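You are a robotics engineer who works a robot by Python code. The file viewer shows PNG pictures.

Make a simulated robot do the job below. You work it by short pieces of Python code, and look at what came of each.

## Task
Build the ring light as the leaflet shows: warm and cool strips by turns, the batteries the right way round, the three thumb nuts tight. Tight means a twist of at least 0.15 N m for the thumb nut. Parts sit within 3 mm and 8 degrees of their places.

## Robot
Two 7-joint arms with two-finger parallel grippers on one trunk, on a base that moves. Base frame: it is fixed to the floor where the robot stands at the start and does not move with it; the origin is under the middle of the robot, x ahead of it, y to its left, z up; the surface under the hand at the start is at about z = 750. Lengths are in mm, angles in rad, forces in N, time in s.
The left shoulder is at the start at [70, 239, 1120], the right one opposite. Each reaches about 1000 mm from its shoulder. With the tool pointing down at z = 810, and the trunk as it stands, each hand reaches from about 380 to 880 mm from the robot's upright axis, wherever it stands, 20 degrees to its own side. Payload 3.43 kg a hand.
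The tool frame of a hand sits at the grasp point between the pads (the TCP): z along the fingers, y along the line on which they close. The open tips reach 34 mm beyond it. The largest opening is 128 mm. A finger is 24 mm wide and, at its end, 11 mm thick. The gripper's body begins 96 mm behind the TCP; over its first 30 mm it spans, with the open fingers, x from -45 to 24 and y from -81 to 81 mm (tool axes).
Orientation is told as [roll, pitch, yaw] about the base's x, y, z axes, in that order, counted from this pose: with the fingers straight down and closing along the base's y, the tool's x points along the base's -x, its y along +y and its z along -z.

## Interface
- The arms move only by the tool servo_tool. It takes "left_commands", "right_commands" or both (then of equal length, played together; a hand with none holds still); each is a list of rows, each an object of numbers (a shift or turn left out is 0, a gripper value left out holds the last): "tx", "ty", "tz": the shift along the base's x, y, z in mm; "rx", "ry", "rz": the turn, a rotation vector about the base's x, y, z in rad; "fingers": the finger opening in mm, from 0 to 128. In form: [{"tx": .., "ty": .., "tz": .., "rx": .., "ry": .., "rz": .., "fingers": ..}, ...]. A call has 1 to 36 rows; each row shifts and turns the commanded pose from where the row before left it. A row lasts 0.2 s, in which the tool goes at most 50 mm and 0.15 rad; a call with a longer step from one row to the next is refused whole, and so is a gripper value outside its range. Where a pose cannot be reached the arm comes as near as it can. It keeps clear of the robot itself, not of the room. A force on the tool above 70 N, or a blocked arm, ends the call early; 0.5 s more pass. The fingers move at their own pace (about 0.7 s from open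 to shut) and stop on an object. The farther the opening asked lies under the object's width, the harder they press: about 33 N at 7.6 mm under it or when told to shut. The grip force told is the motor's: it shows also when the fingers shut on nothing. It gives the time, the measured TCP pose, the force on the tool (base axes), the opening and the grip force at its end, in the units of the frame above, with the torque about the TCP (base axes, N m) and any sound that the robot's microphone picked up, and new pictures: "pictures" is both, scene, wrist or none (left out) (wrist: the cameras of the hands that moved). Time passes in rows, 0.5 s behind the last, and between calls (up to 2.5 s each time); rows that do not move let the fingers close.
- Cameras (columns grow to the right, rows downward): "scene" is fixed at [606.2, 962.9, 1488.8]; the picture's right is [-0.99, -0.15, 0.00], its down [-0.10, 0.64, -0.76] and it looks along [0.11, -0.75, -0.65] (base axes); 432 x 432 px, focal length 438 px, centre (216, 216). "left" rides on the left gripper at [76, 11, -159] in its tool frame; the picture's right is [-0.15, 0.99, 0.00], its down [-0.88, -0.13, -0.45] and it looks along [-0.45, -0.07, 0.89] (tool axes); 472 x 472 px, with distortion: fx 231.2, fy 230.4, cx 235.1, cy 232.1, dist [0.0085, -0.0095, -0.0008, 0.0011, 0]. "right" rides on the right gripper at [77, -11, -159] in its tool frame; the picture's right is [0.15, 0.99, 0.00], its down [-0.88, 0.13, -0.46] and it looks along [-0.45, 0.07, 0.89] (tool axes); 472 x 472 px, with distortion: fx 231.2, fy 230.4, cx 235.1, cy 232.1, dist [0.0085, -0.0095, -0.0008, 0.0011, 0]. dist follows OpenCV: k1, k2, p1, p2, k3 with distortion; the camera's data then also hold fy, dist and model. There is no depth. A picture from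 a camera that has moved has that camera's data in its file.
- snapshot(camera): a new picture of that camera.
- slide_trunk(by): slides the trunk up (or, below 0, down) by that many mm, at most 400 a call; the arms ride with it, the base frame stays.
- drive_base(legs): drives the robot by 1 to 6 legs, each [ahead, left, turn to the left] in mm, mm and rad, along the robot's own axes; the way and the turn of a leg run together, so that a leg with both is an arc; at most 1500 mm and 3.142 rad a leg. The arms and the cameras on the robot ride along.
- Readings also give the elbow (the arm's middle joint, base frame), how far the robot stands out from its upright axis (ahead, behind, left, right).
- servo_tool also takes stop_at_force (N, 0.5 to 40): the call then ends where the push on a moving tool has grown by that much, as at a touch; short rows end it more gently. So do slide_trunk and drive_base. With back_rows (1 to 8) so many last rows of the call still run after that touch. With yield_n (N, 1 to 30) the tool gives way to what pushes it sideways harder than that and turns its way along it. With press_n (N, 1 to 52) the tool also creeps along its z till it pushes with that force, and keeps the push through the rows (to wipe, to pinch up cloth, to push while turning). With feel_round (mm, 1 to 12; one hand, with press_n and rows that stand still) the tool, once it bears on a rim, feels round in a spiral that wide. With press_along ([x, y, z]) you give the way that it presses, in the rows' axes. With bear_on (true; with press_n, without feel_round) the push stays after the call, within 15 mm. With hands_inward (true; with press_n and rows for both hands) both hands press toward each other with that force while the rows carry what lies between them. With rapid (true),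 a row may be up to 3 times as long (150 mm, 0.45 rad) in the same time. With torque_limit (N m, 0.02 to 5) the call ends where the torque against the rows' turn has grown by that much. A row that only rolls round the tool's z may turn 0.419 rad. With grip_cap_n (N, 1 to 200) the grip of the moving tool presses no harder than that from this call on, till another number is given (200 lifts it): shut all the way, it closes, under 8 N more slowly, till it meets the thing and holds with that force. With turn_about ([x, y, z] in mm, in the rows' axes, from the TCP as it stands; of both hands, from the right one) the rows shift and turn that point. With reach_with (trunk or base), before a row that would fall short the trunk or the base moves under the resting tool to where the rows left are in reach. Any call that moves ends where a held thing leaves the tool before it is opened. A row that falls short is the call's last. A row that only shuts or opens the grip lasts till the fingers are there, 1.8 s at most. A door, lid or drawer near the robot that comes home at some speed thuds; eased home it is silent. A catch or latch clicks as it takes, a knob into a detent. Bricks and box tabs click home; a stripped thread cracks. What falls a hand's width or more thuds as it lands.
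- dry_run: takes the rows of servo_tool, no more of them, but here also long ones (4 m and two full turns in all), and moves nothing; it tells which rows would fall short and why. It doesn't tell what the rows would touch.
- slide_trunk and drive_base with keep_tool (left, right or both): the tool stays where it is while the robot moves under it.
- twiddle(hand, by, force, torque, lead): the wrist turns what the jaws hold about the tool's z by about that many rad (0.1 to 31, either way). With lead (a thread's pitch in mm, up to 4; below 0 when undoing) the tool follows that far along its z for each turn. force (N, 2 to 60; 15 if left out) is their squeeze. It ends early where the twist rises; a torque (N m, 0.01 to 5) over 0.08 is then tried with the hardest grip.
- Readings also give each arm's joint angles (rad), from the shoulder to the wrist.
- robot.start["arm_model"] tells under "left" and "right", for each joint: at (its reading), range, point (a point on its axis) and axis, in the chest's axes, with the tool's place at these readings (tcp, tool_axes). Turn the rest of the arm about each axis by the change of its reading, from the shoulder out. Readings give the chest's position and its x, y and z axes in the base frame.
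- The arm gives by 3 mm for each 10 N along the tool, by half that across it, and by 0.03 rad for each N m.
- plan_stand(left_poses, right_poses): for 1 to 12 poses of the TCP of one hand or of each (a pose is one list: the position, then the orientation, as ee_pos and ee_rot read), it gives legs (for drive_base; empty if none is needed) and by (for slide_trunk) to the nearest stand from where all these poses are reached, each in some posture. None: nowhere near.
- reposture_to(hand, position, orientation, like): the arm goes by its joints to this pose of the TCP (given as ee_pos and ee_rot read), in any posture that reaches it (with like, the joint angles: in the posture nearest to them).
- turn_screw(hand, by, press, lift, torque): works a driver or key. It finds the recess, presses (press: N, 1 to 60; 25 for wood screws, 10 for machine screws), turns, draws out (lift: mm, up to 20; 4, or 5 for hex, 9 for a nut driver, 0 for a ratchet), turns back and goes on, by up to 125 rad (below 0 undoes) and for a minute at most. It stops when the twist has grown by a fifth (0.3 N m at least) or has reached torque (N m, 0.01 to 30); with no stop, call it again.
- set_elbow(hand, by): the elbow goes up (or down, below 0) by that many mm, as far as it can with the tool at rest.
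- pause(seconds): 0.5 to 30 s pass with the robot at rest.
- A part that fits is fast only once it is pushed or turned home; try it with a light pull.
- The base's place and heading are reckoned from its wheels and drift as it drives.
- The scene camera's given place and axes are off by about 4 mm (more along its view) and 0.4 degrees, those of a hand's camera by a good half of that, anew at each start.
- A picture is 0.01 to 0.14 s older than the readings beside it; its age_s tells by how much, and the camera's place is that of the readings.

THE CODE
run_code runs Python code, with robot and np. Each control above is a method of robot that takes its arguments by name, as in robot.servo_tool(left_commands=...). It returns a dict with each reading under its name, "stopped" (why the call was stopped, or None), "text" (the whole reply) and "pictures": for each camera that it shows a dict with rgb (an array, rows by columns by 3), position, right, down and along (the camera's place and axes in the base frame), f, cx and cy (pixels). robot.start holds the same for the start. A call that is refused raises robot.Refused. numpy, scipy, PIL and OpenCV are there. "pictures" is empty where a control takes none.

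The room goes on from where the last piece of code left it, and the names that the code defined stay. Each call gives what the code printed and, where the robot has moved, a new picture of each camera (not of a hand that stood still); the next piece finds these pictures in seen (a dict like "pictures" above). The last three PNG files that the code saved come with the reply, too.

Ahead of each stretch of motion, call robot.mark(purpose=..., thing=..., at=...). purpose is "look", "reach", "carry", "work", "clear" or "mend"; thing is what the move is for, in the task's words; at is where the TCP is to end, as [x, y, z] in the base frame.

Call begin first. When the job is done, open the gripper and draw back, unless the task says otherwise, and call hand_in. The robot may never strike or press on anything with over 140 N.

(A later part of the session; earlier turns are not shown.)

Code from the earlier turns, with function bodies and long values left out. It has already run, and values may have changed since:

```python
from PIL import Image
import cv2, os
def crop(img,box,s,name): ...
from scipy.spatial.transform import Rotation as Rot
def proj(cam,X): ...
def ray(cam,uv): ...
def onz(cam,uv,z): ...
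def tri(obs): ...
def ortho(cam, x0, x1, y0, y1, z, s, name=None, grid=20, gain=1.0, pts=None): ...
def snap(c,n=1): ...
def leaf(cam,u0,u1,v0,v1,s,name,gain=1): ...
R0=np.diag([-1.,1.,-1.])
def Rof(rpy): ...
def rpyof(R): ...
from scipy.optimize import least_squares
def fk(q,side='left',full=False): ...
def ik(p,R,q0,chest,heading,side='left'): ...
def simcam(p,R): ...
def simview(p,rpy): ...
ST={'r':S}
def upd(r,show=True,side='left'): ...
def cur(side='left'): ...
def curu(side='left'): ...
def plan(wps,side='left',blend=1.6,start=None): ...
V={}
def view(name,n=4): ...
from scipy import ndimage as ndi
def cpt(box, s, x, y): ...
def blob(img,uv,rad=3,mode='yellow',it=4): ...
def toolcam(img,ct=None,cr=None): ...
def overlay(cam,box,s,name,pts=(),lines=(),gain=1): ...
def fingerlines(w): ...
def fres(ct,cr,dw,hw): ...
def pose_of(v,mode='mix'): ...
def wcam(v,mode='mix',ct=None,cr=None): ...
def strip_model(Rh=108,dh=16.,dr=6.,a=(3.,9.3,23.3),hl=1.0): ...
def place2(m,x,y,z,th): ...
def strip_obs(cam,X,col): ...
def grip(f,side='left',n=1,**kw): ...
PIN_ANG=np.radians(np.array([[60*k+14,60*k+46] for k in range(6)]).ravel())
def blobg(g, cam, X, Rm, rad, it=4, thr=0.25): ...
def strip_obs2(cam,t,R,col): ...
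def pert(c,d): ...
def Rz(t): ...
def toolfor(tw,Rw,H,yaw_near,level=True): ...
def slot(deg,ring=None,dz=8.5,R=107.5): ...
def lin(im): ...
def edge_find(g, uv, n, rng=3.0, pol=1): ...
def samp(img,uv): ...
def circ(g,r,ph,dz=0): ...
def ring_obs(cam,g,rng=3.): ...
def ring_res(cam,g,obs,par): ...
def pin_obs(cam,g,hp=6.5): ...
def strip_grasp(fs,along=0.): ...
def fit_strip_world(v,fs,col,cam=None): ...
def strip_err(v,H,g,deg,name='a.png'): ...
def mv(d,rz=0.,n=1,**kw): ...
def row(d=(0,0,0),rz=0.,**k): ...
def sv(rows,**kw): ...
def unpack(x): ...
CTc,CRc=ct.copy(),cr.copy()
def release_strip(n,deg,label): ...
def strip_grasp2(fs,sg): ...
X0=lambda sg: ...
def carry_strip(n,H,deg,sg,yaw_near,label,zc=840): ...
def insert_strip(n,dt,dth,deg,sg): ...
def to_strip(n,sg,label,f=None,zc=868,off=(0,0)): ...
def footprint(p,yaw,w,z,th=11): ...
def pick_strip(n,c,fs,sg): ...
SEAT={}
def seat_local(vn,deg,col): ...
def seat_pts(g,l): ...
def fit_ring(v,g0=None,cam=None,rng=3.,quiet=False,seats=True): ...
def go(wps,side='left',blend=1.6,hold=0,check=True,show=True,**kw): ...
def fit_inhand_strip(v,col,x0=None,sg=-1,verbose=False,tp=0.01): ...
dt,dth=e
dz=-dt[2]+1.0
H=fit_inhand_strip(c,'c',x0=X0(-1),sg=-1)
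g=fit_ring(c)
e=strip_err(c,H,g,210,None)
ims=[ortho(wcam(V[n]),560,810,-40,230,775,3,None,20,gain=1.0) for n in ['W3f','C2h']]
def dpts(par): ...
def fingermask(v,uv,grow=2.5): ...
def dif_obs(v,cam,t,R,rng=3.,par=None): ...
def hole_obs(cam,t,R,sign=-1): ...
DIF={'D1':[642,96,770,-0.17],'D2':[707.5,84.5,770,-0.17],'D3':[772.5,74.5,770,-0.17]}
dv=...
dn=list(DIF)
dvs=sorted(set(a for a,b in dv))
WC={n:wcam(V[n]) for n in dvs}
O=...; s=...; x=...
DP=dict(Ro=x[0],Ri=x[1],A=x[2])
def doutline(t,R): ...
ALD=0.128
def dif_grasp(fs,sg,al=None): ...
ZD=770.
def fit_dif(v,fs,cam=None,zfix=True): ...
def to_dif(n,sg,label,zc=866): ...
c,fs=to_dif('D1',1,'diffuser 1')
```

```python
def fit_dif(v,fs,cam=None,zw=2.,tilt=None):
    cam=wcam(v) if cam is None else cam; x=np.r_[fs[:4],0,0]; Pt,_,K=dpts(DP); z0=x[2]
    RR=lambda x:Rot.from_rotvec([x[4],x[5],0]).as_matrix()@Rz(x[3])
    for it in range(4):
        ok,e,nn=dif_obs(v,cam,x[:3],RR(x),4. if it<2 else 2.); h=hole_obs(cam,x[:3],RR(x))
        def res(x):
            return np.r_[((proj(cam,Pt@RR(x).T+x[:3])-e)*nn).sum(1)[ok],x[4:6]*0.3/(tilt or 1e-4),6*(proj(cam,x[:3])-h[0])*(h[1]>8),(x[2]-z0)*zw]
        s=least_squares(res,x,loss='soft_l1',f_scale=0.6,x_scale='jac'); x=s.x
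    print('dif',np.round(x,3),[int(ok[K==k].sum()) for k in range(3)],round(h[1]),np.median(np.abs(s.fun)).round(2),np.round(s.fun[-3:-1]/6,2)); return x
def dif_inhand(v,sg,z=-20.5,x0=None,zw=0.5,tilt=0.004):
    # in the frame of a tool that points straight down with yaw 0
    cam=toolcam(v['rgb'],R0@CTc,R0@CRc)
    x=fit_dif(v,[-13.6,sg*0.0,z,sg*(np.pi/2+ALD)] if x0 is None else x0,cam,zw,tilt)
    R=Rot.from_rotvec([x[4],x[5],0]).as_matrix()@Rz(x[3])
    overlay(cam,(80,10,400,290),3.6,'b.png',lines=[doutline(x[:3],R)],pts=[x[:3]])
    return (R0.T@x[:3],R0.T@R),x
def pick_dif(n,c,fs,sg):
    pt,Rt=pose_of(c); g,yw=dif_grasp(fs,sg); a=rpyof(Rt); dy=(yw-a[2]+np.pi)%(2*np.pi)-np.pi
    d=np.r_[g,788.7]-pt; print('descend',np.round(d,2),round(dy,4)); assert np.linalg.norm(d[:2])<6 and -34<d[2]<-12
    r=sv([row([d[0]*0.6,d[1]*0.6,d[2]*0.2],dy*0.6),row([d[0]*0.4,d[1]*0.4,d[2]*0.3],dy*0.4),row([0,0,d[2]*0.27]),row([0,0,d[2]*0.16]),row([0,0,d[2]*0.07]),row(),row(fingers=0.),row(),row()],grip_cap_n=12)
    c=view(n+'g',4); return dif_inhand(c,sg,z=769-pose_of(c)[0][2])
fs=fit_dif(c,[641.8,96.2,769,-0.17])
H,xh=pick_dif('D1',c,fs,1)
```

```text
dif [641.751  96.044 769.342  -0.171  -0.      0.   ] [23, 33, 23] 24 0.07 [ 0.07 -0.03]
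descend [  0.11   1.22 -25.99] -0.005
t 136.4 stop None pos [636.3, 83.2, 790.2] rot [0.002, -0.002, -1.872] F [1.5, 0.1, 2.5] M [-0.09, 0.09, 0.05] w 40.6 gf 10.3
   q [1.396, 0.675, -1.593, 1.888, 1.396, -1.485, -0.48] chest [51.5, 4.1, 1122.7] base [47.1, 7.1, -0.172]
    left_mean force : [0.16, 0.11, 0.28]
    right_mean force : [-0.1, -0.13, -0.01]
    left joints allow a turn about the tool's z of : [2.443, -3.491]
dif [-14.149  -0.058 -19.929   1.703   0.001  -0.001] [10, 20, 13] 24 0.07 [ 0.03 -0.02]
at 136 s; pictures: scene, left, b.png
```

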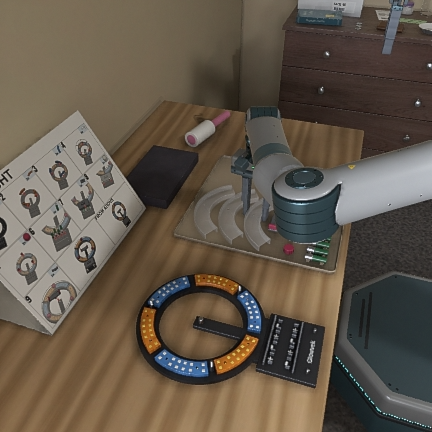

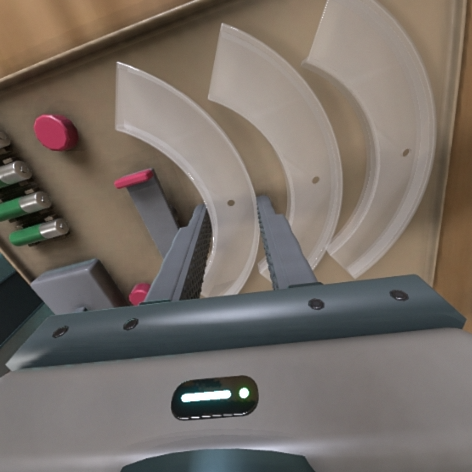

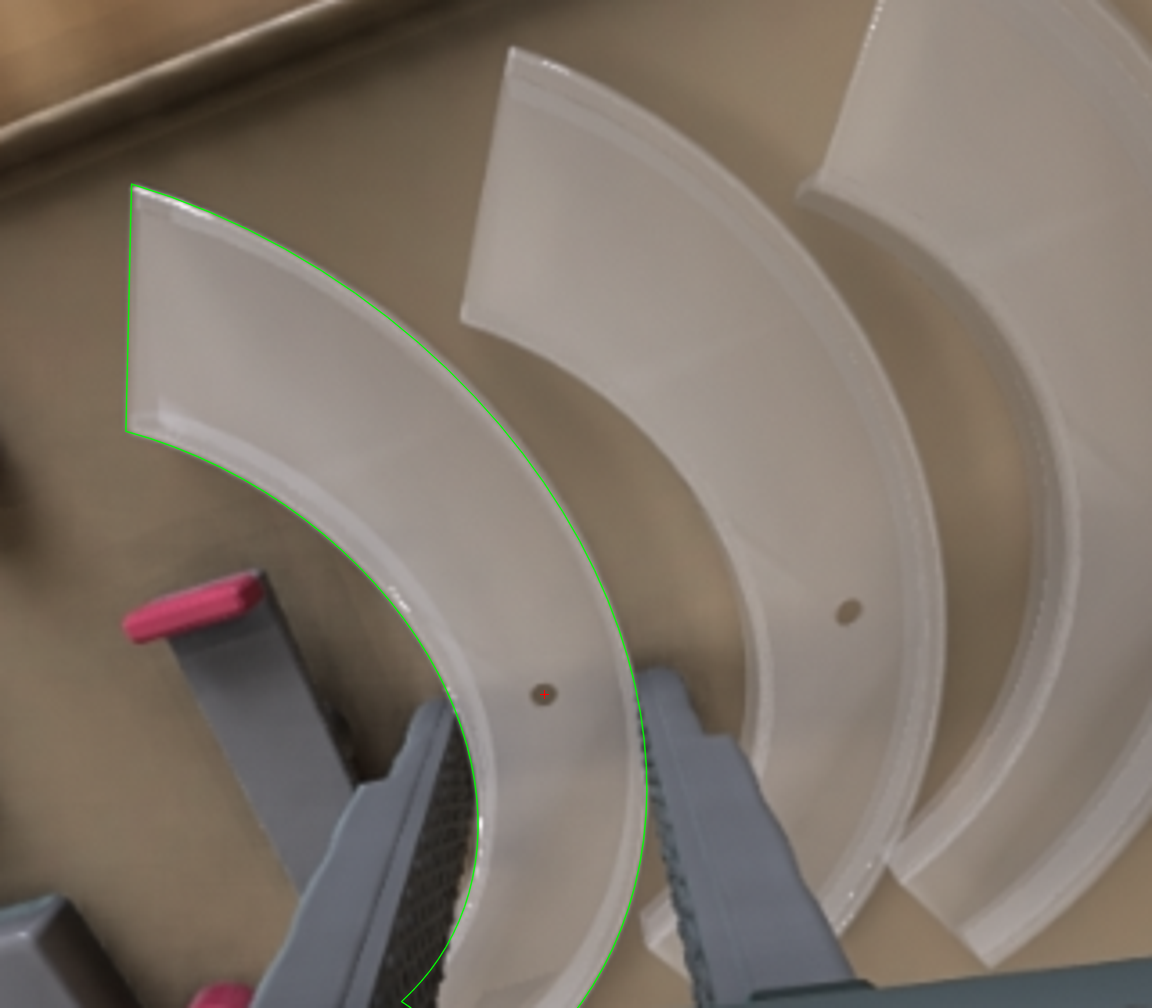

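```python
RF={}
def ringof(vn):
    if vn not in RF: RF[vn]=fit_ring(V[vn],quiet=True,seats=False)
    return RF[vn]
def localcam(vn,g=None):
    g=ringof(vn) if g is None else g; c=wcam(V[vn]); Rg=Rz(g[3])
    return toolcam(V[vn]['rgb'],Rg.T@(c['position']-g[:3]),Rg.T@np.stack([c['right'],c['down'],c['along']],1))
def cyl(x,y,z,r): a=np.linspace(0,2*np.pi,25); return np.stack([x+r*np.cos(a),y+r*np.sin(a),0*a+z],1)
def tile(cam,X,half=14,s=10,lines=(),gain=1.4):
    uv=proj(cam,X); b=(int(uv[0])-half,int(uv[1])-half,int(uv[0])+half,int(uv[1])+half)
    return overlay(cam,b,s,None,lines=lines,gain=gain)
T=[]
for vn,k in [('w1h',0),('w1h',1),('w1h2',1),('m2',1),('m1',2),('m2',2),('W2p',1),('W3p',0),('C1p',0),('W2i',2),('W3p',2),('C2p',1)]:
    cam=localcam(vn); x,y=107.5*np.cos(k*2*np.pi/3),107.5*np.sin(k*2*np.pi/3)
    T.append(tile(cam,[x,y,17],16,9,[cyl(x,y,28,2.5),cyl(x,y,12,4),cyl(x,y,0,4)]))
Image.fromarray(np.vstack([np.hstack(T[i:i+4]) for i in (0,4,8)])).save('a.png')
```

```text
at 136 s; pictures: a.png
```

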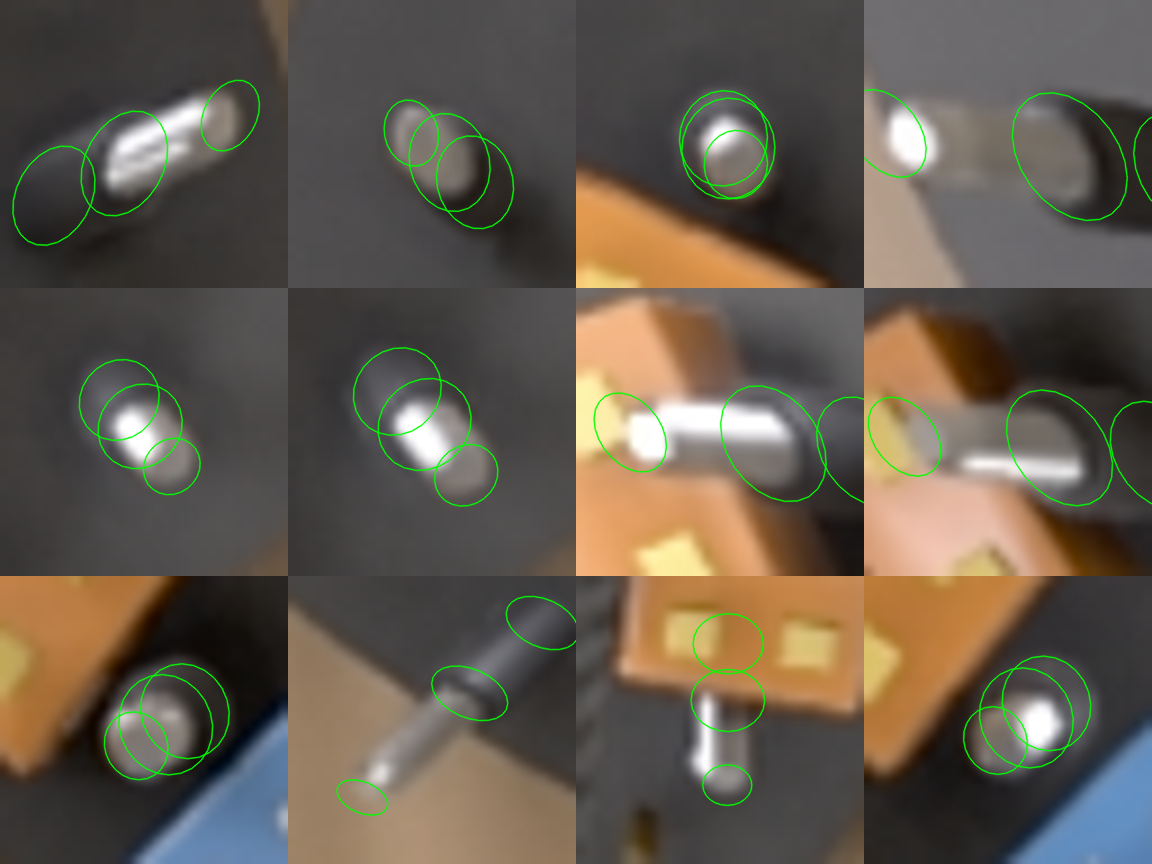

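```python
def carry_dif(n,H,deg,sg,yaw_near,label,zc=856):
    p,a=toolfor(*slot(deg,dz=13.8),H,yaw_near); p0,a0=curu(); print(p,a)
    robot.mark(purpose='carry',thing=label,at=[float(x) for x in p])
    d=p-p0; d[2]=0; d/=np.linalg.norm(d)
    r=go([dict(p=p0+[0,0,45],v=16),dict(p=np.r_[(p0+15*d)[:2],zc],v=25),dict(p=np.r_[(p-15*d)[:2],zc-4],a=a,v=38,w=0.125),dict(p=p+[0,0,42],v=20),dict(p=p+[0,0,19],v=12)],blend=2.0,hold=1)
    if r['stopped']: return None
    return view(n+'p',6)
def dif_err(v,H,g,deg,name='a.png'):
    pt,Rt=pose_of(v); tw=pt+Rt@H[0]; Rw=Rt@H[1]; t,R=slot(deg,g,13.8)
    dth=Rot.from_matrix(R@Rw.T).as_rotvec()[2]; dt=(t-tw)+np.cross([0,0,dth],pt-tw)
    print('hole->stud',np.round(t-tw,2),'move',np.round(dt,2),'turn',round(dth,4),'tilt',np.round(Rw[:2,2],4))
    cam=wcam(v)
    if name:
        a=overlay(cam,(20,20,420,300),3,None,pts=list(circ(g,107.5,PIN_ANG,7)),lines=[circ(g,129.6,np.linspace(0,6.3,90)),circ(g,85,np.linspace(0,6.3,90)),cyl(t[0],t[1],g[2]+26.3,2)],gain=1.3)
        b=tile(cam,tw,14,10,[cyl(t[0],t[1],g[2]+26.3,2)]); a[:280,-280:]=b; Image.fromarray(a).save(name)
    return dt,dth
c=carry_dif('D1',H,120,1,0.23,'diffuser 1')
if c is not None:
    H2,xh2=dif_inhand(c,1,x0=xh,zw=3); g=fit_ring(c); e=dif_err(c,H2,g,120)
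```

```text
[689.84414026 542.67860138 796.36736776] [0.         0.         0.23662622]
t 142.8 stop None pos [691.0, 543.7, 815.1] rot [0.001, 0.001, 0.234] F [1.1, -1.5, 0.2] M [0.02, -0.03, 0.02] w 40.6 gf 10.0
   q [1.339, 1.318, -1.47, 1.436, 1.529, -1.44, 0.527] chest [51.3, 7.0, 1127.5] base [47.1, 7.1, -0.172]
    left joints allow a turn about the tool's z of : [3.491, -2.443]
   rows 27 err [ 1.16  1.02 -0.27] [ 0.001   0.001  -0.0026]
dif [-14.202  -0.151 -20.011   1.705   0.003  -0.005] [10, 20, 13] 24 0.14 [0.01 0.04]
ring [713.905 440.493 762.789  -0.155] [11, 0] 0 [5, 7, 12, 5, 8] 0.21
hole->stud [ -1.72   0.14 -18.93] move [ -1.72   0.13 -18.93] turn -0.0007 tilt [-0.0026 -0.0041]
at 143 s; pictures: scene, left, b.png, a.png
```

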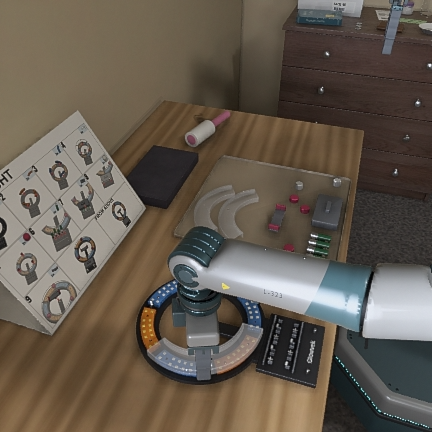

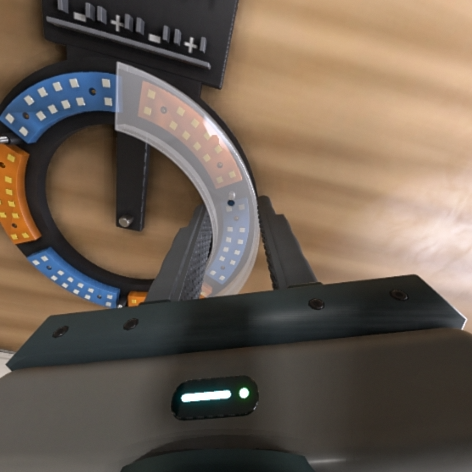

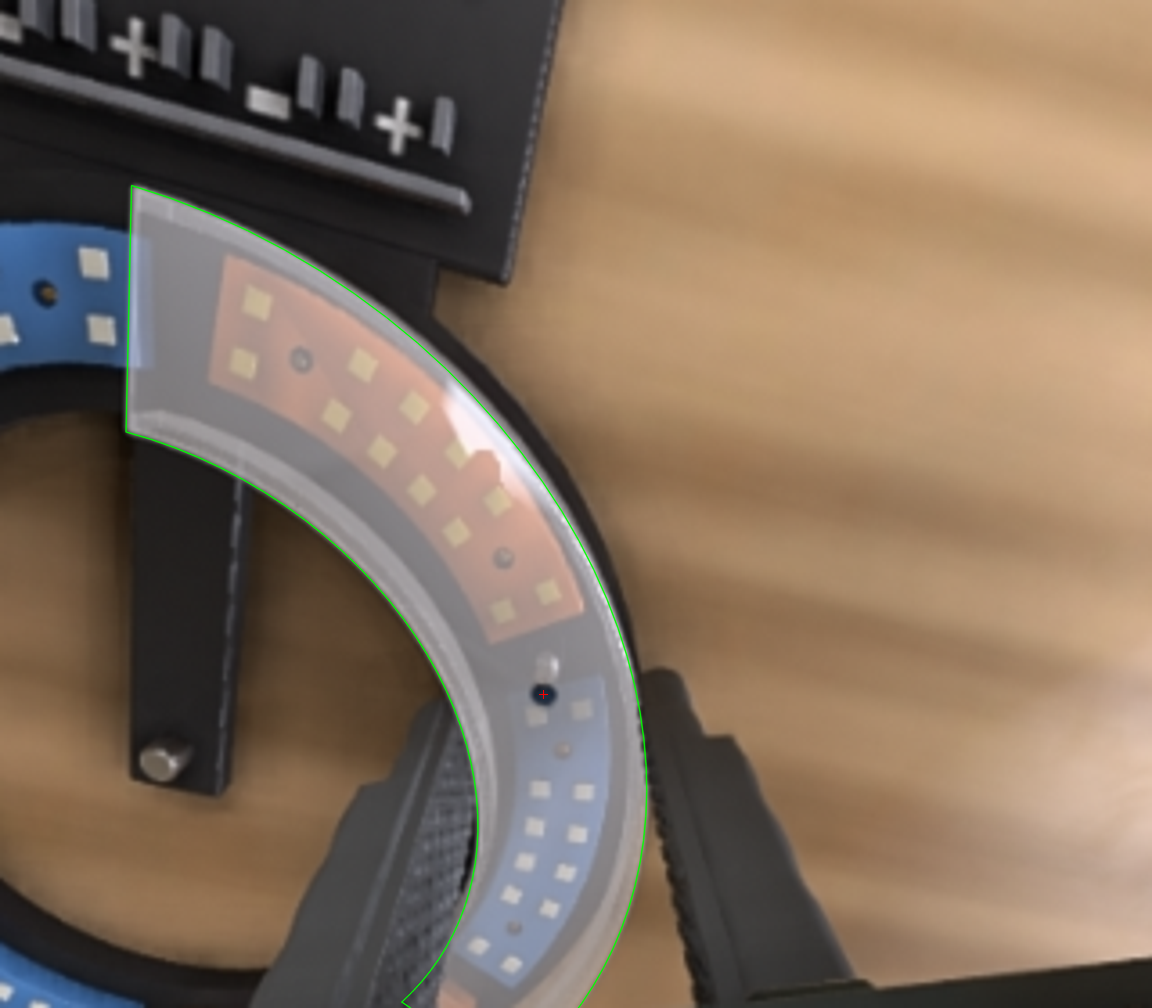

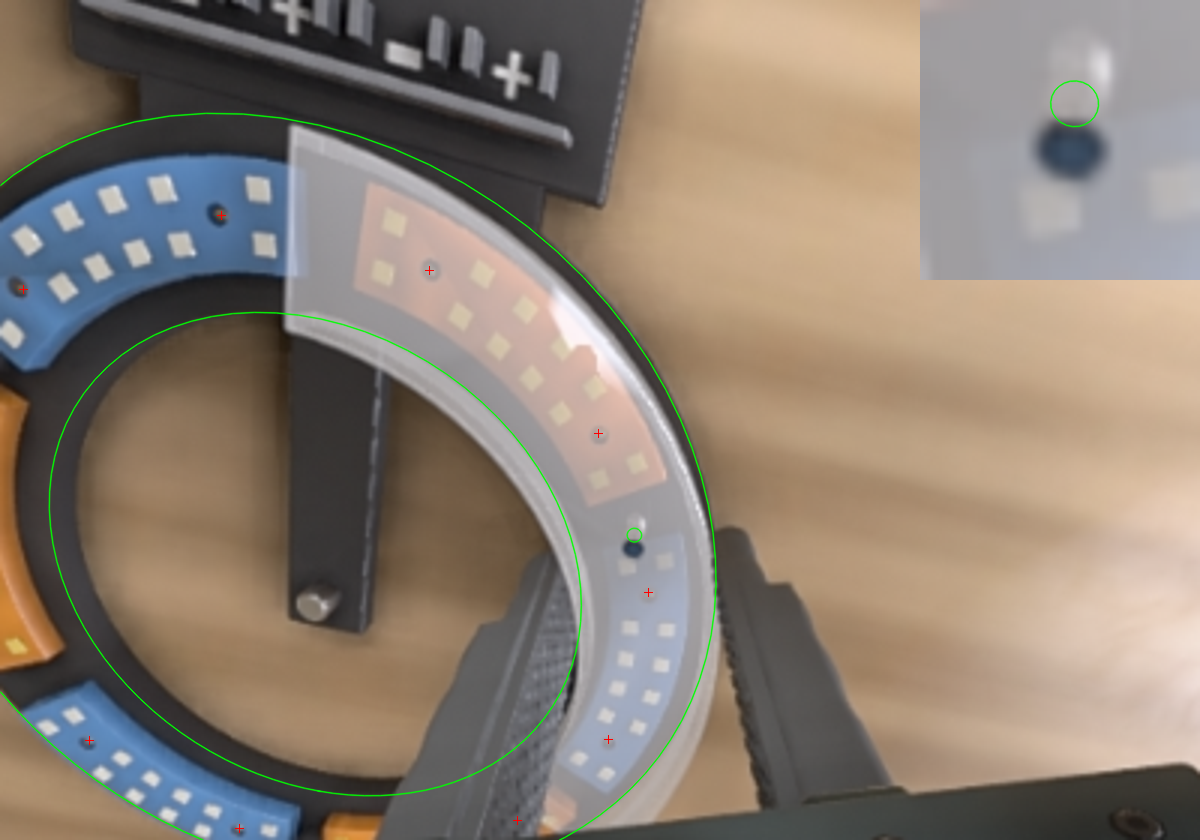

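```python
def insert_dif(n,dt,dth,deg,sg,xh):
    dz=-dt[2]+1.0; k=int(np.ceil((dz-7.5)/2.2))
    r=sv([row([dt[0]*0.6,dt[1]*0.6,-1.5],dth*0.6),row([dt[0]*0.4,dt[1]*0.4,-1.5],dth*0.4)]+[row([0,0,-1.5])]*3+[row([0,0,-(dz-7.5)/k])]*k,stop_at_force=5)
    c=view(n+'i',4); H,x=dif_inhand(c,sg,x0=xh,zw=3); g=fit_ring(c); return dif_err(c,H,g,deg)
e=insert_dif('D1',e[0]+[-0.1,0.3,0],e[1],120,1,xh2)
```

```text
t 145.9 stop stopped in row 11 (left hand): the force on the tool changed by as much as was asked; the commanded pose now lies on the row's line, as far along as the tool got pos [689.3, 543.2, 798.4] rot [-0.001, -0.001, 0.234] F [0.3, -0.2, 0.5] M [-0.08, -0.06, 0.02] w 40.8 gf 10.1
   q [1.304, 1.316, -1.473, 1.433, 1.527, -1.398, 0.524] chest [51.1, 6.9, 1127.4] base [47.0, 7.1, -0.172]
    left joints allow a turn about the tool's z of : [3.491, -2.443]
    stopped in row 11 (left hand) : the force on the tool changed by as much as was asked; the commanded pose now lies on the row's line, as far along as the tool got
dif [-13.384  -0.237 -19.191   1.694  -0.001   0.001] [10, 20, 13] 34 0.25 [ 1.21 -0.7 ]
ring [714.643 438.876 762.841  -0.156] [5, 1] 0 [8, 12, 2, 8] 0.217
hole->stud [-0.28 -0.89 -1.92] move [-0.31 -0.78 -1.92] turn 0.0086 tilt [-0.0005  0.0024]
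at 146 s; pictures: scene, left, b.png, a.png
```

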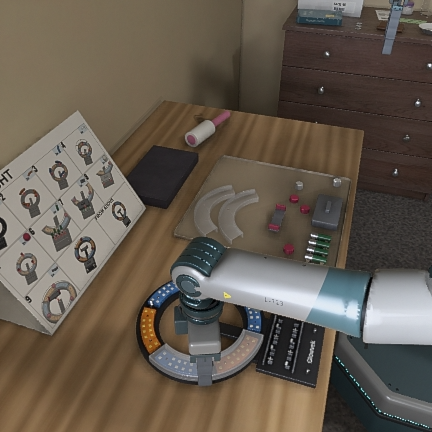

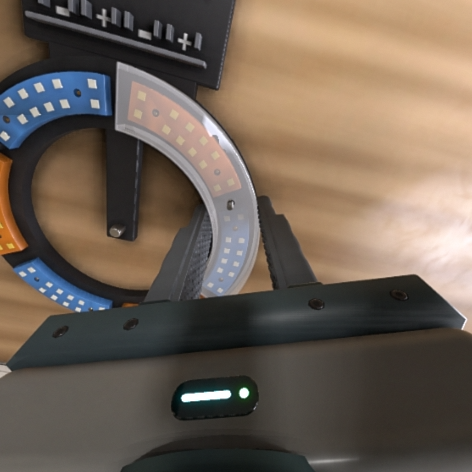

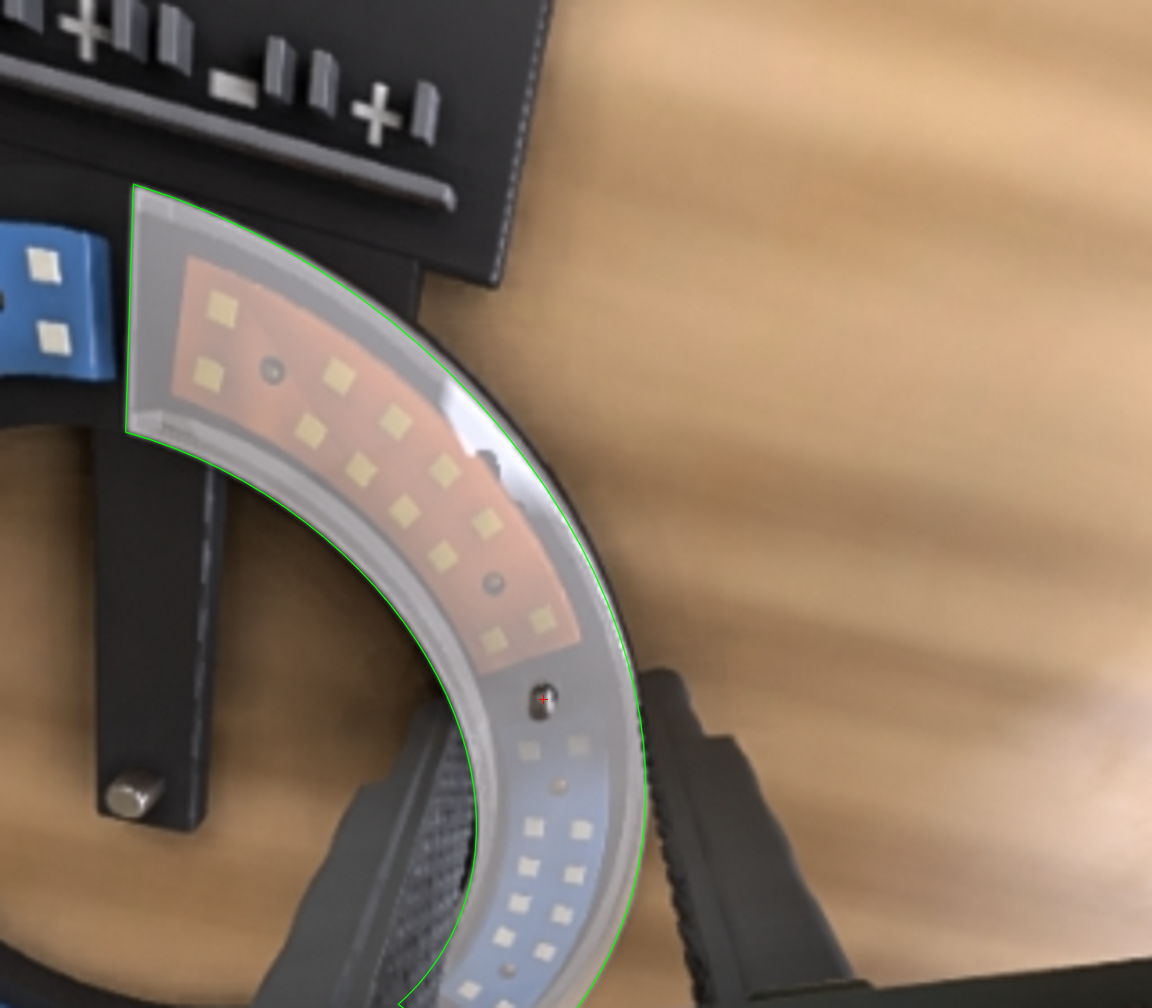

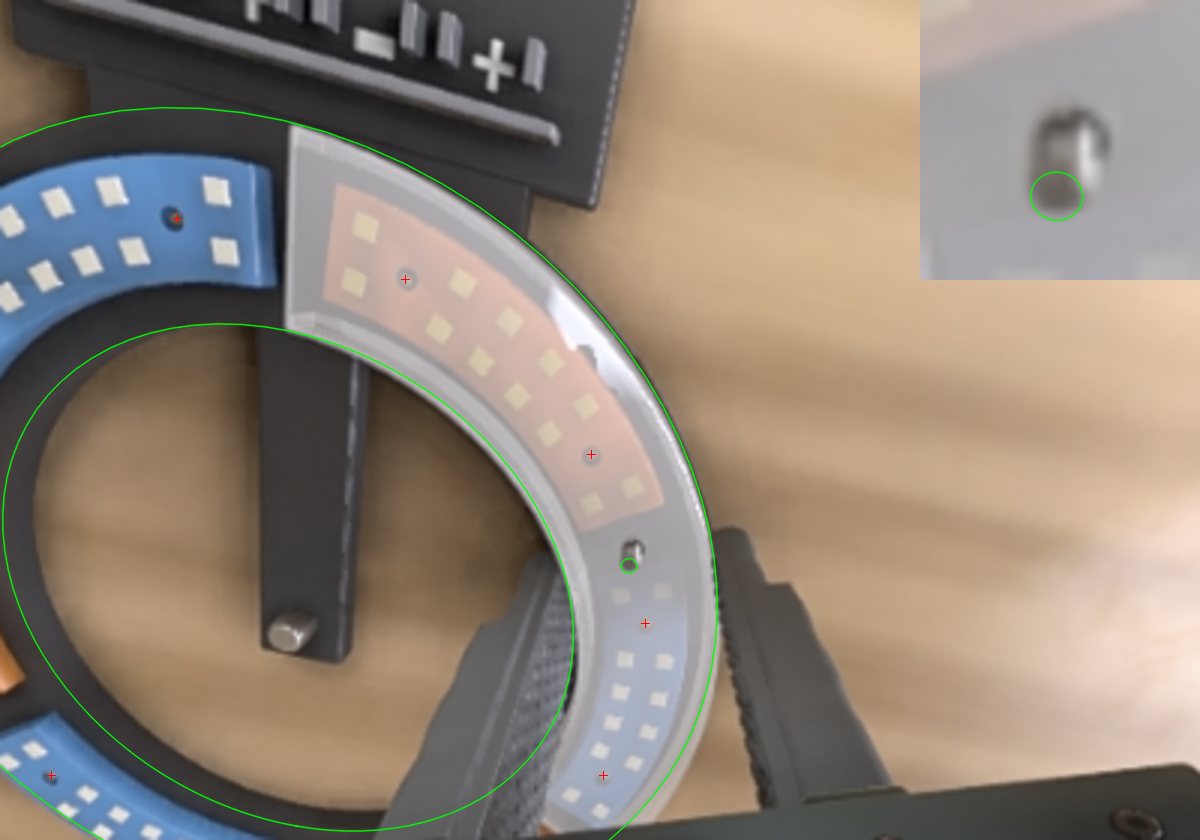

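```python
def release(label,f):
    p0,a0=curu(); robot.mark(purpose='clear',thing=label,at=[float(p0[0]),float(p0[1]),840])
    return sv([dict(fingers=float(f))])
release('diffuser 1',50); c=view('D1r',4)
c,fs=to_dif('D2',1,'diffuser 2',zc=856)
fs=fit_dif(c,[fs[0],fs[1],769,fs[3]])
H,xh=pick_dif('D2',c,fs,1)
if 39.5<ST['r']['left_grip_width']<41.3:
    c=carry_dif('D2',H,0,1,-1.86,'diffuser 2',zc=848)
    if c is not None:
        H2,xh2=dif_inhand(c,1,x0=xh,zw=3); g=fit_ring(c); e=dif_err(c,H2,g,0)
```

```text
t 146.5 stop None pos [689.3, 543.4, 798.1] rot [-0.001, 0.001, 0.234] F [0.8, 0.7, -1.1] M [-0.04, -0.01, 0.02] w 49.8 gf 0.1
   q [1.302, 1.316, -1.473, 1.433, 1.529, -1.398, 0.524] chest [51.3, 7.0, 1127.5] base [47.1, 7.1, -0.172]
    left_mean force : [0.19, -0.15, 0.23]
    right_mean force : [-0.43, 0.27, 0.11]
    left joints allow a turn about the tool's z of : [3.491, -2.443]
t 151.8 stop None pos [704.9, 72.2, 814.6] rot [-0.003, 0.001, -1.87] F [0.0, 1.0, -0.2] M [0.01, 0.02, -0.01] w 49.8 gf 0.1
   q [1.4, 0.595, -1.492, 1.648, 1.428, -1.566, -0.653] chest [50.5, 4.4, 1121.1] base [47.1, 7.1, -0.172]
    left joints allow a turn about the tool's z of : [2.269, -3.665]
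   rows 22 err [-0.33  0.51 -1.4 ] [-0.003   0.001  -0.0011]
dif [708.215  84.388 769.541  -0.173  -0.     -0.   ] [22, 33, 22] 26 0.06 [0.09 0.  ]
dif [708.138  84.323 769.2    -0.172  -0.      0.   ] [22, 33, 23] 26 0.08 [ 0.05 -0.02]
descend [ -0.99  -0.35 -26.46] 0.0003
t 154.6 stop None pos [703.7, 72.8, 788.4] rot [0.0, 0.003, -1.869] F [-0.1, -0.9, 0.0] M [-0.03, 0.01, 0.02] w 40.8 gf 9.7
   q [1.379, 0.595, -1.524, 1.641, 1.405, -1.52, -0.653] chest [51.2, 4.2, 1119.9] base [47.1, 7.1, -0.172]
    left_mean force : [-0.1, -0.02, 0.15]
    right_mean force : [-0.15, -0.08, -0.06]
    left joints allow a turn about the tool's z of : [2.269, -3.665]
dif [-13.119   0.001 -18.917   1.699   0.003  -0.003] [10, 20, 13] 23 0.1 [ 0.06 -0.04]
[817.37527021 409.82971906 795.35575799] [ 0.          0.         -1.85412694]
t 159.0 stop None pos [818.5, 407.5, 814.8] rot [0.001, 0.001, -1.857] F [0.1, -0.1, -0.2] M [-0.01, 0.0, 0.0] w 40.8 gf 9.5
   q [1.4, 0.922, -1.456, 1.121, 1.485, -1.504, -1.491] chest [50.9, 5.5, 1122.3] base [47.1, 7.1, -0.172]
    left joints allow a turn about the tool's z of : [1.396, -4.538]
   rows 18 err [ 1.12 -2.33  0.44] [ 0.001   0.001  -0.0029]
dif [-13.365   0.312 -18.958   1.704  -0.003   0.003] [9, 20, 3] 24 0.13 [-0.09  0.03]
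ring [715.248 438.72  762.258  -0.152] [3, 0] 0 [3, 12, 12, 12] 0.135
hole->stud [ -0.49   2.5  -20.68] move [ -0.46   2.49 -20.68] turn 0.0021 tilt [ 0.0021 -0.0048]
at 159 s; pictures: scene, left, b.png, a.png
```

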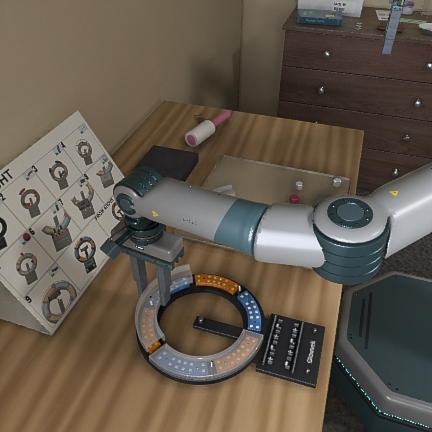

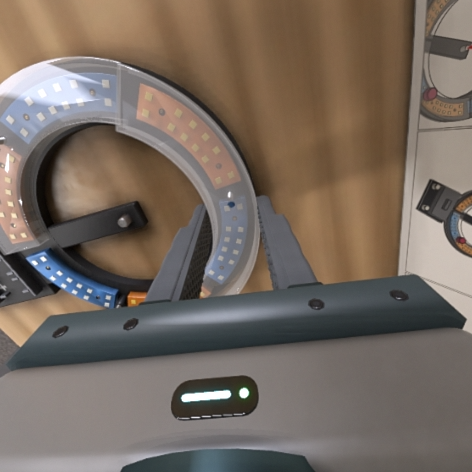

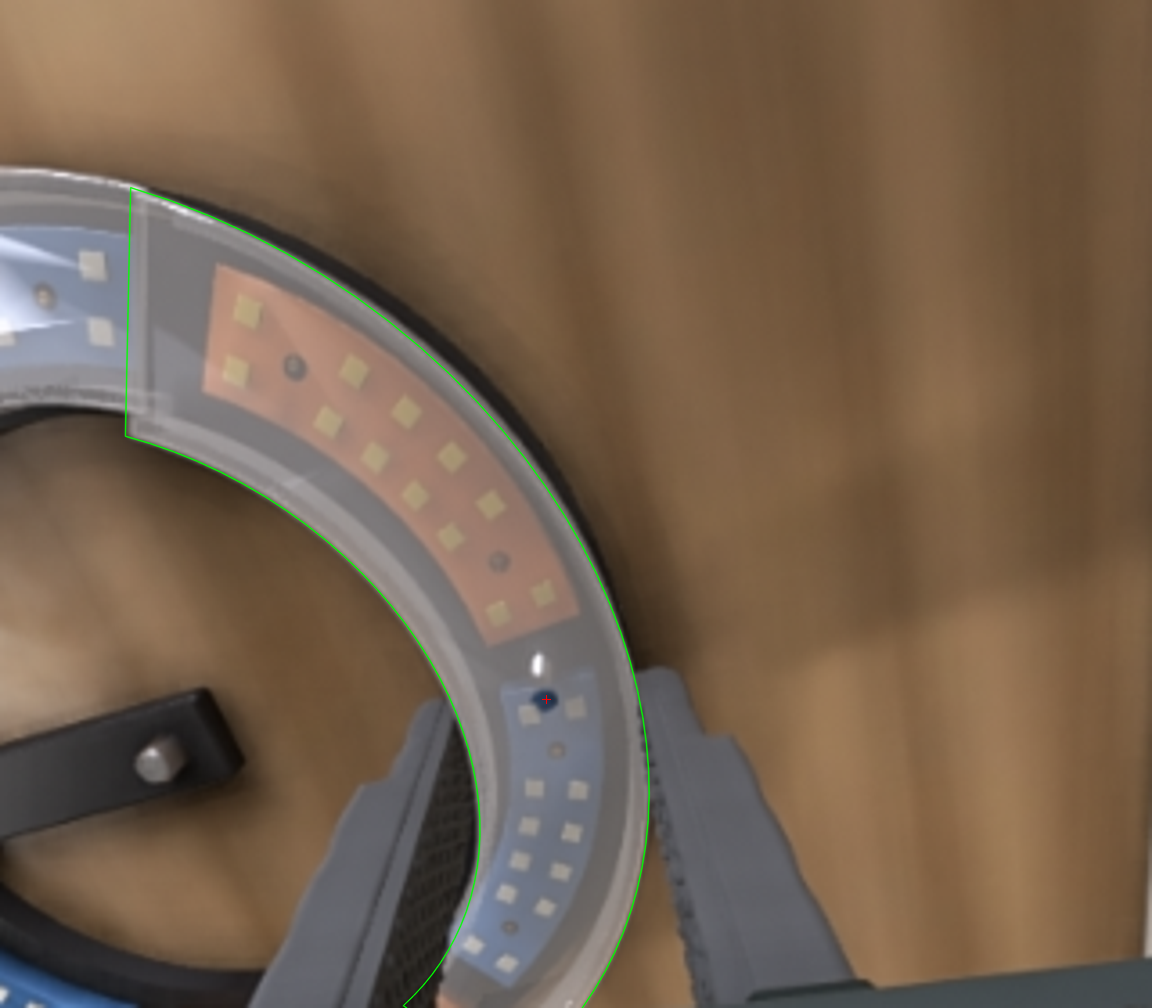

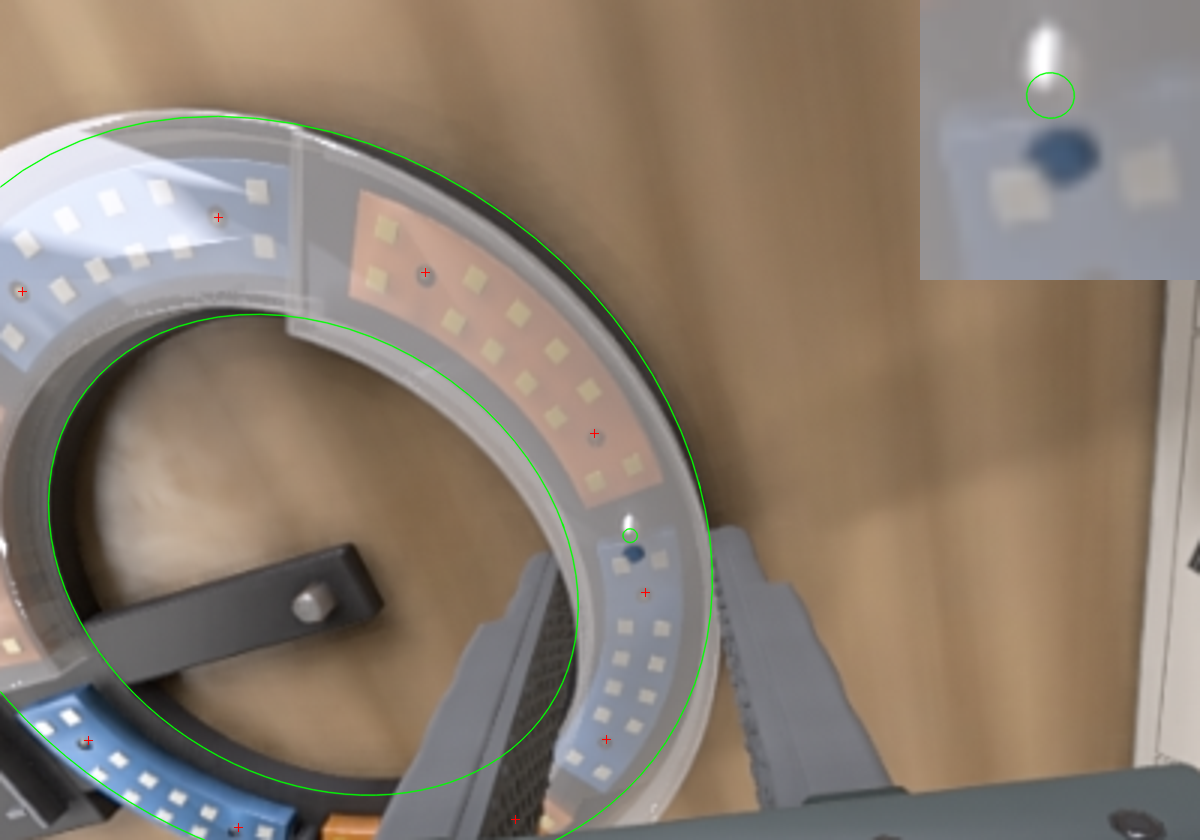

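```python
def insert_dif(n,dt,dth,deg,sg,xh):
    dz=-dt[2]+0.3; k=int(np.ceil((dz-8.5)/2.2))
    r=sv([row([dt[0]*0.6,dt[1]*0.6,-1.0],dth*0.6),row([dt[0]*0.4,dt[1]*0.4,-1.5],dth*0.4)]+[row([0,0,-1.5])]*4+[row([0,0,-(dz-8.5)/k])]*k,stop_at_force=5)
    c=view(n+'i',4); pt,Rt=pose_of(c); g=fit_ring(c); Hh=(R0.T@xh[:3],R0.T@Rz(xh[3])); return dif_err(c,Hh,g,deg)
e=insert_dif('D2',e[0]+[0,-0.2,0],e[1],0,1,xh2)
```

```text
t 161.6 stop None pos [817.0, 410.7, 796.7] rot [-0.001, 0.001, -1.857] F [0.4, 0.4, 3.5] M [0.03, 0.19, 0.02] w 40.8 gf 9.6
   q [1.37, 0.916, -1.452, 1.101, 1.48, -1.477, -1.503] chest [50.6, 5.4, 1122.3] base [47.1, 7.1, -0.172]
    left joints allow a turn about the tool's z of : [1.396, -4.538]
ring [715.489 438.57  762.269  -0.15 ] [0, 0] 0 [12, 11, 12] 0.143
hole->stud [-0.16 -0.36 -1.88] move [-0.14 -0.37 -1.88] turn 0.002 tilt [ 0.0008 -0.0004]
at 162 s; pictures: scene, left, a.png
```

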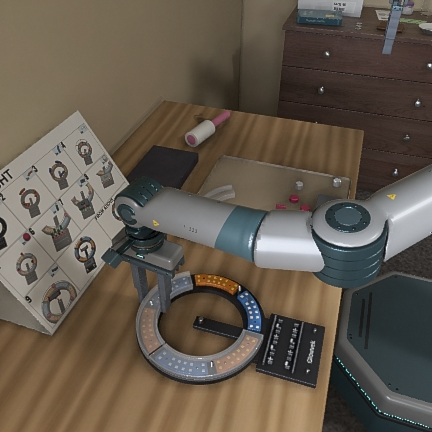

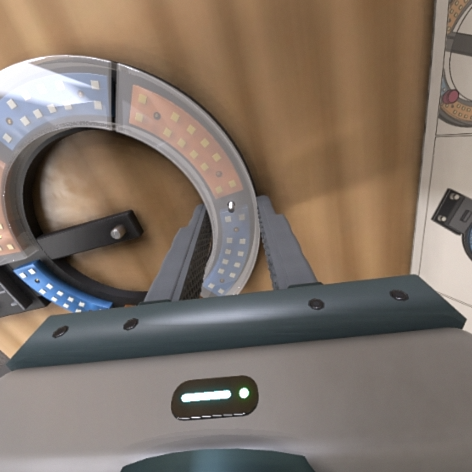

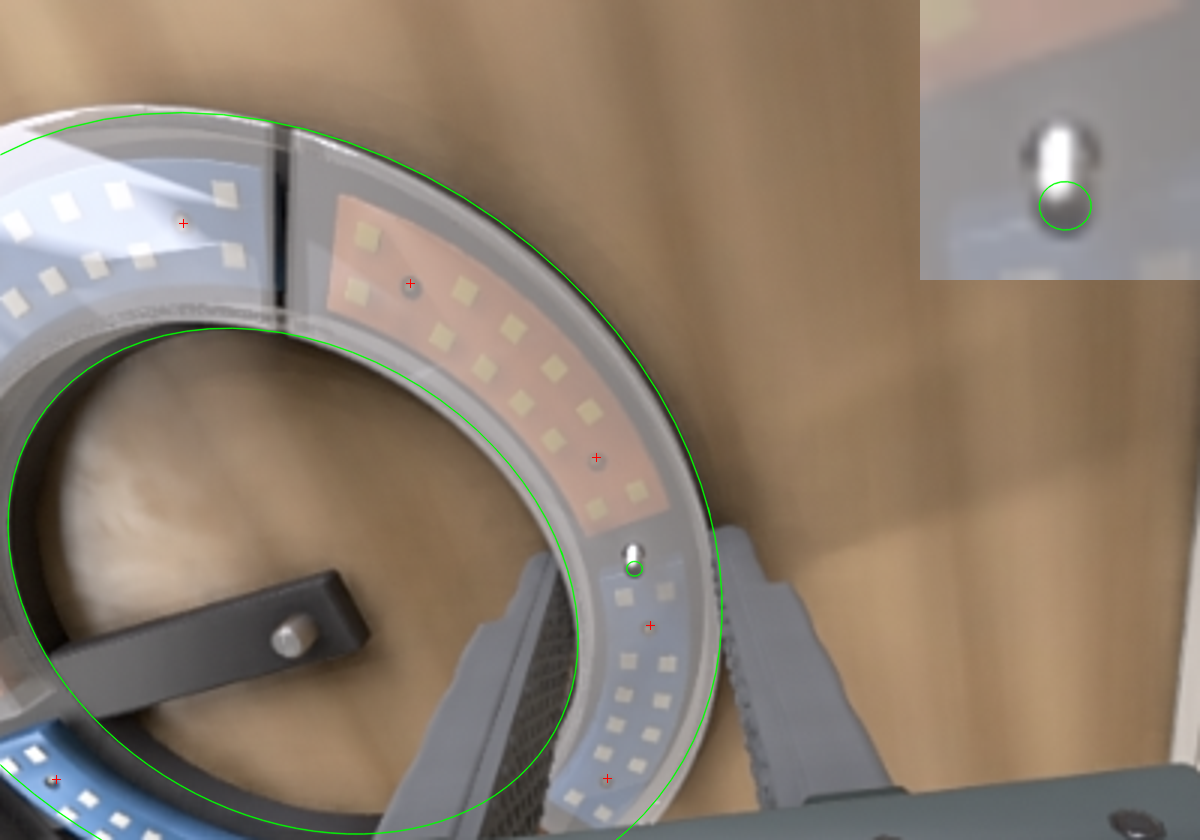

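```python
release('diffuser 2',50); c=view('D2r',4)
ALD=-0.128
c,fs=to_dif('D3',1,'diffuser 3',zc=850)
fs=fit_dif(c,[fs[0],fs[1],769,fs[3]])
def dif_inhand(v,sg,z=-20.5,x0=None,zw=0.5,tilt=0.004):
    cam=toolcam(v['rgb'],R0@CTc,R0@CRc)
    x=fit_dif(v,[-106.6*np.sin(ALD),0,z,sg*(np.pi/2+ALD)] if x0 is None else x0,cam,zw,tilt)
    R=Rot.from_rotvec([x[4],x[5],0]).as_matrix()@Rz(x[3])
    overlay(cam,(80,10,400,290),3.6,'b.png',lines=[doutline(x[:3],R)],pts=[x[:3]])
    return (R0.T@x[:3],R0.T@R),x
H,xh=pick_dif('D3',c,fs,1)
p,a=toolfor(*slot(240,dz=13.8),H,-3.7); p0,a0=curu()
print(p,a,robot.dry_run(left_commands=[row([0,0,50]),row((p-p0)/2,(a[2]-a0[2])/2),row((p-p0)/2,(a[2]-a0[2])/2),row([0,0,-50]),row([0,0,0],-0.03)])['text'])
```

```text
t 162.2 stop None pos [818.7, 410.8, 794.0] rot [-0.003, 0.001, -1.848] F [0.1, 0.4, 0.0] M [0.01, 0.01, 0.01] w 49.5 gf 0.1
   q [1.365, 0.913, -1.454, 1.098, 1.478, -1.475, -1.494] chest [51.0, 5.5, 1122.2] base [47.1, 7.1, -0.172]
    left_mean force : [0.26, 0.22, 1.04]
    right_mean force : [-0.04, 0.3, 0.14]
    left joints allow a turn about the tool's z of : [1.396, -4.538]
t 165.6 stop None pos [773.5, 88.6, 816.0] rot [0.0, -0.001, -1.617] F [-0.3, 0.0, -0.5] M [-0.02, 0.03, -0.01] w 49.5 gf 0.1
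   q [1.415, 0.548, -1.485, 1.389, 1.436, -1.545, -0.607] chest [51.3, 4.4, 1121.9] base [47.1, 7.1, -0.172]
    left joints allow a turn about the tool's z of : [2.269, -3.665]
   rows 13 err [-1.99 -0.64  0.  ] [ 0.     -0.001  -0.0064]
dif [773.836  75.308 769.96   -0.172  -0.     -0.   ] [19, 27, 13] 22 0.08 [0.08 0.02]
dif [773.803  75.156 769.467  -0.17   -0.     -0.   ] [21, 27, 13] 22 0.1 [ 0.07 -0.04]
descend [  0.47   0.07 -27.69] 0.0032
t 168.2 stop None pos [775.9, 89.9, 788.1] rot [0.0, -0.003, -1.609] F [-1.2, -0.5, 2.9] M [-0.07, 0.02, 0.0] w 40.9 gf 9.4
   q [1.375, 0.541, -1.491, 1.363, 1.412, -1.511, -0.62] chest [50.3, 4.1, 1121.2] base [47.0, 7.1, -0.172]
    left_mean force : [-0.52, 0.14, 2.29]
    right_mean force : [-0.15, 0.05, -0.16]
    left joints allow a turn about the tool's z of : [2.269, -3.665]
dif [ 14.493  -0.15  -18.68    1.431   0.002  -0.003] [9, 14, 13] 20 0.05 [ 0.04 -0.  ]
[659.71390076 347.77480721 795.11834661] [ 0.         0.        -3.6806068] every row is in reach
at 168 s; pictures: scene, left, a.png, b.png
```

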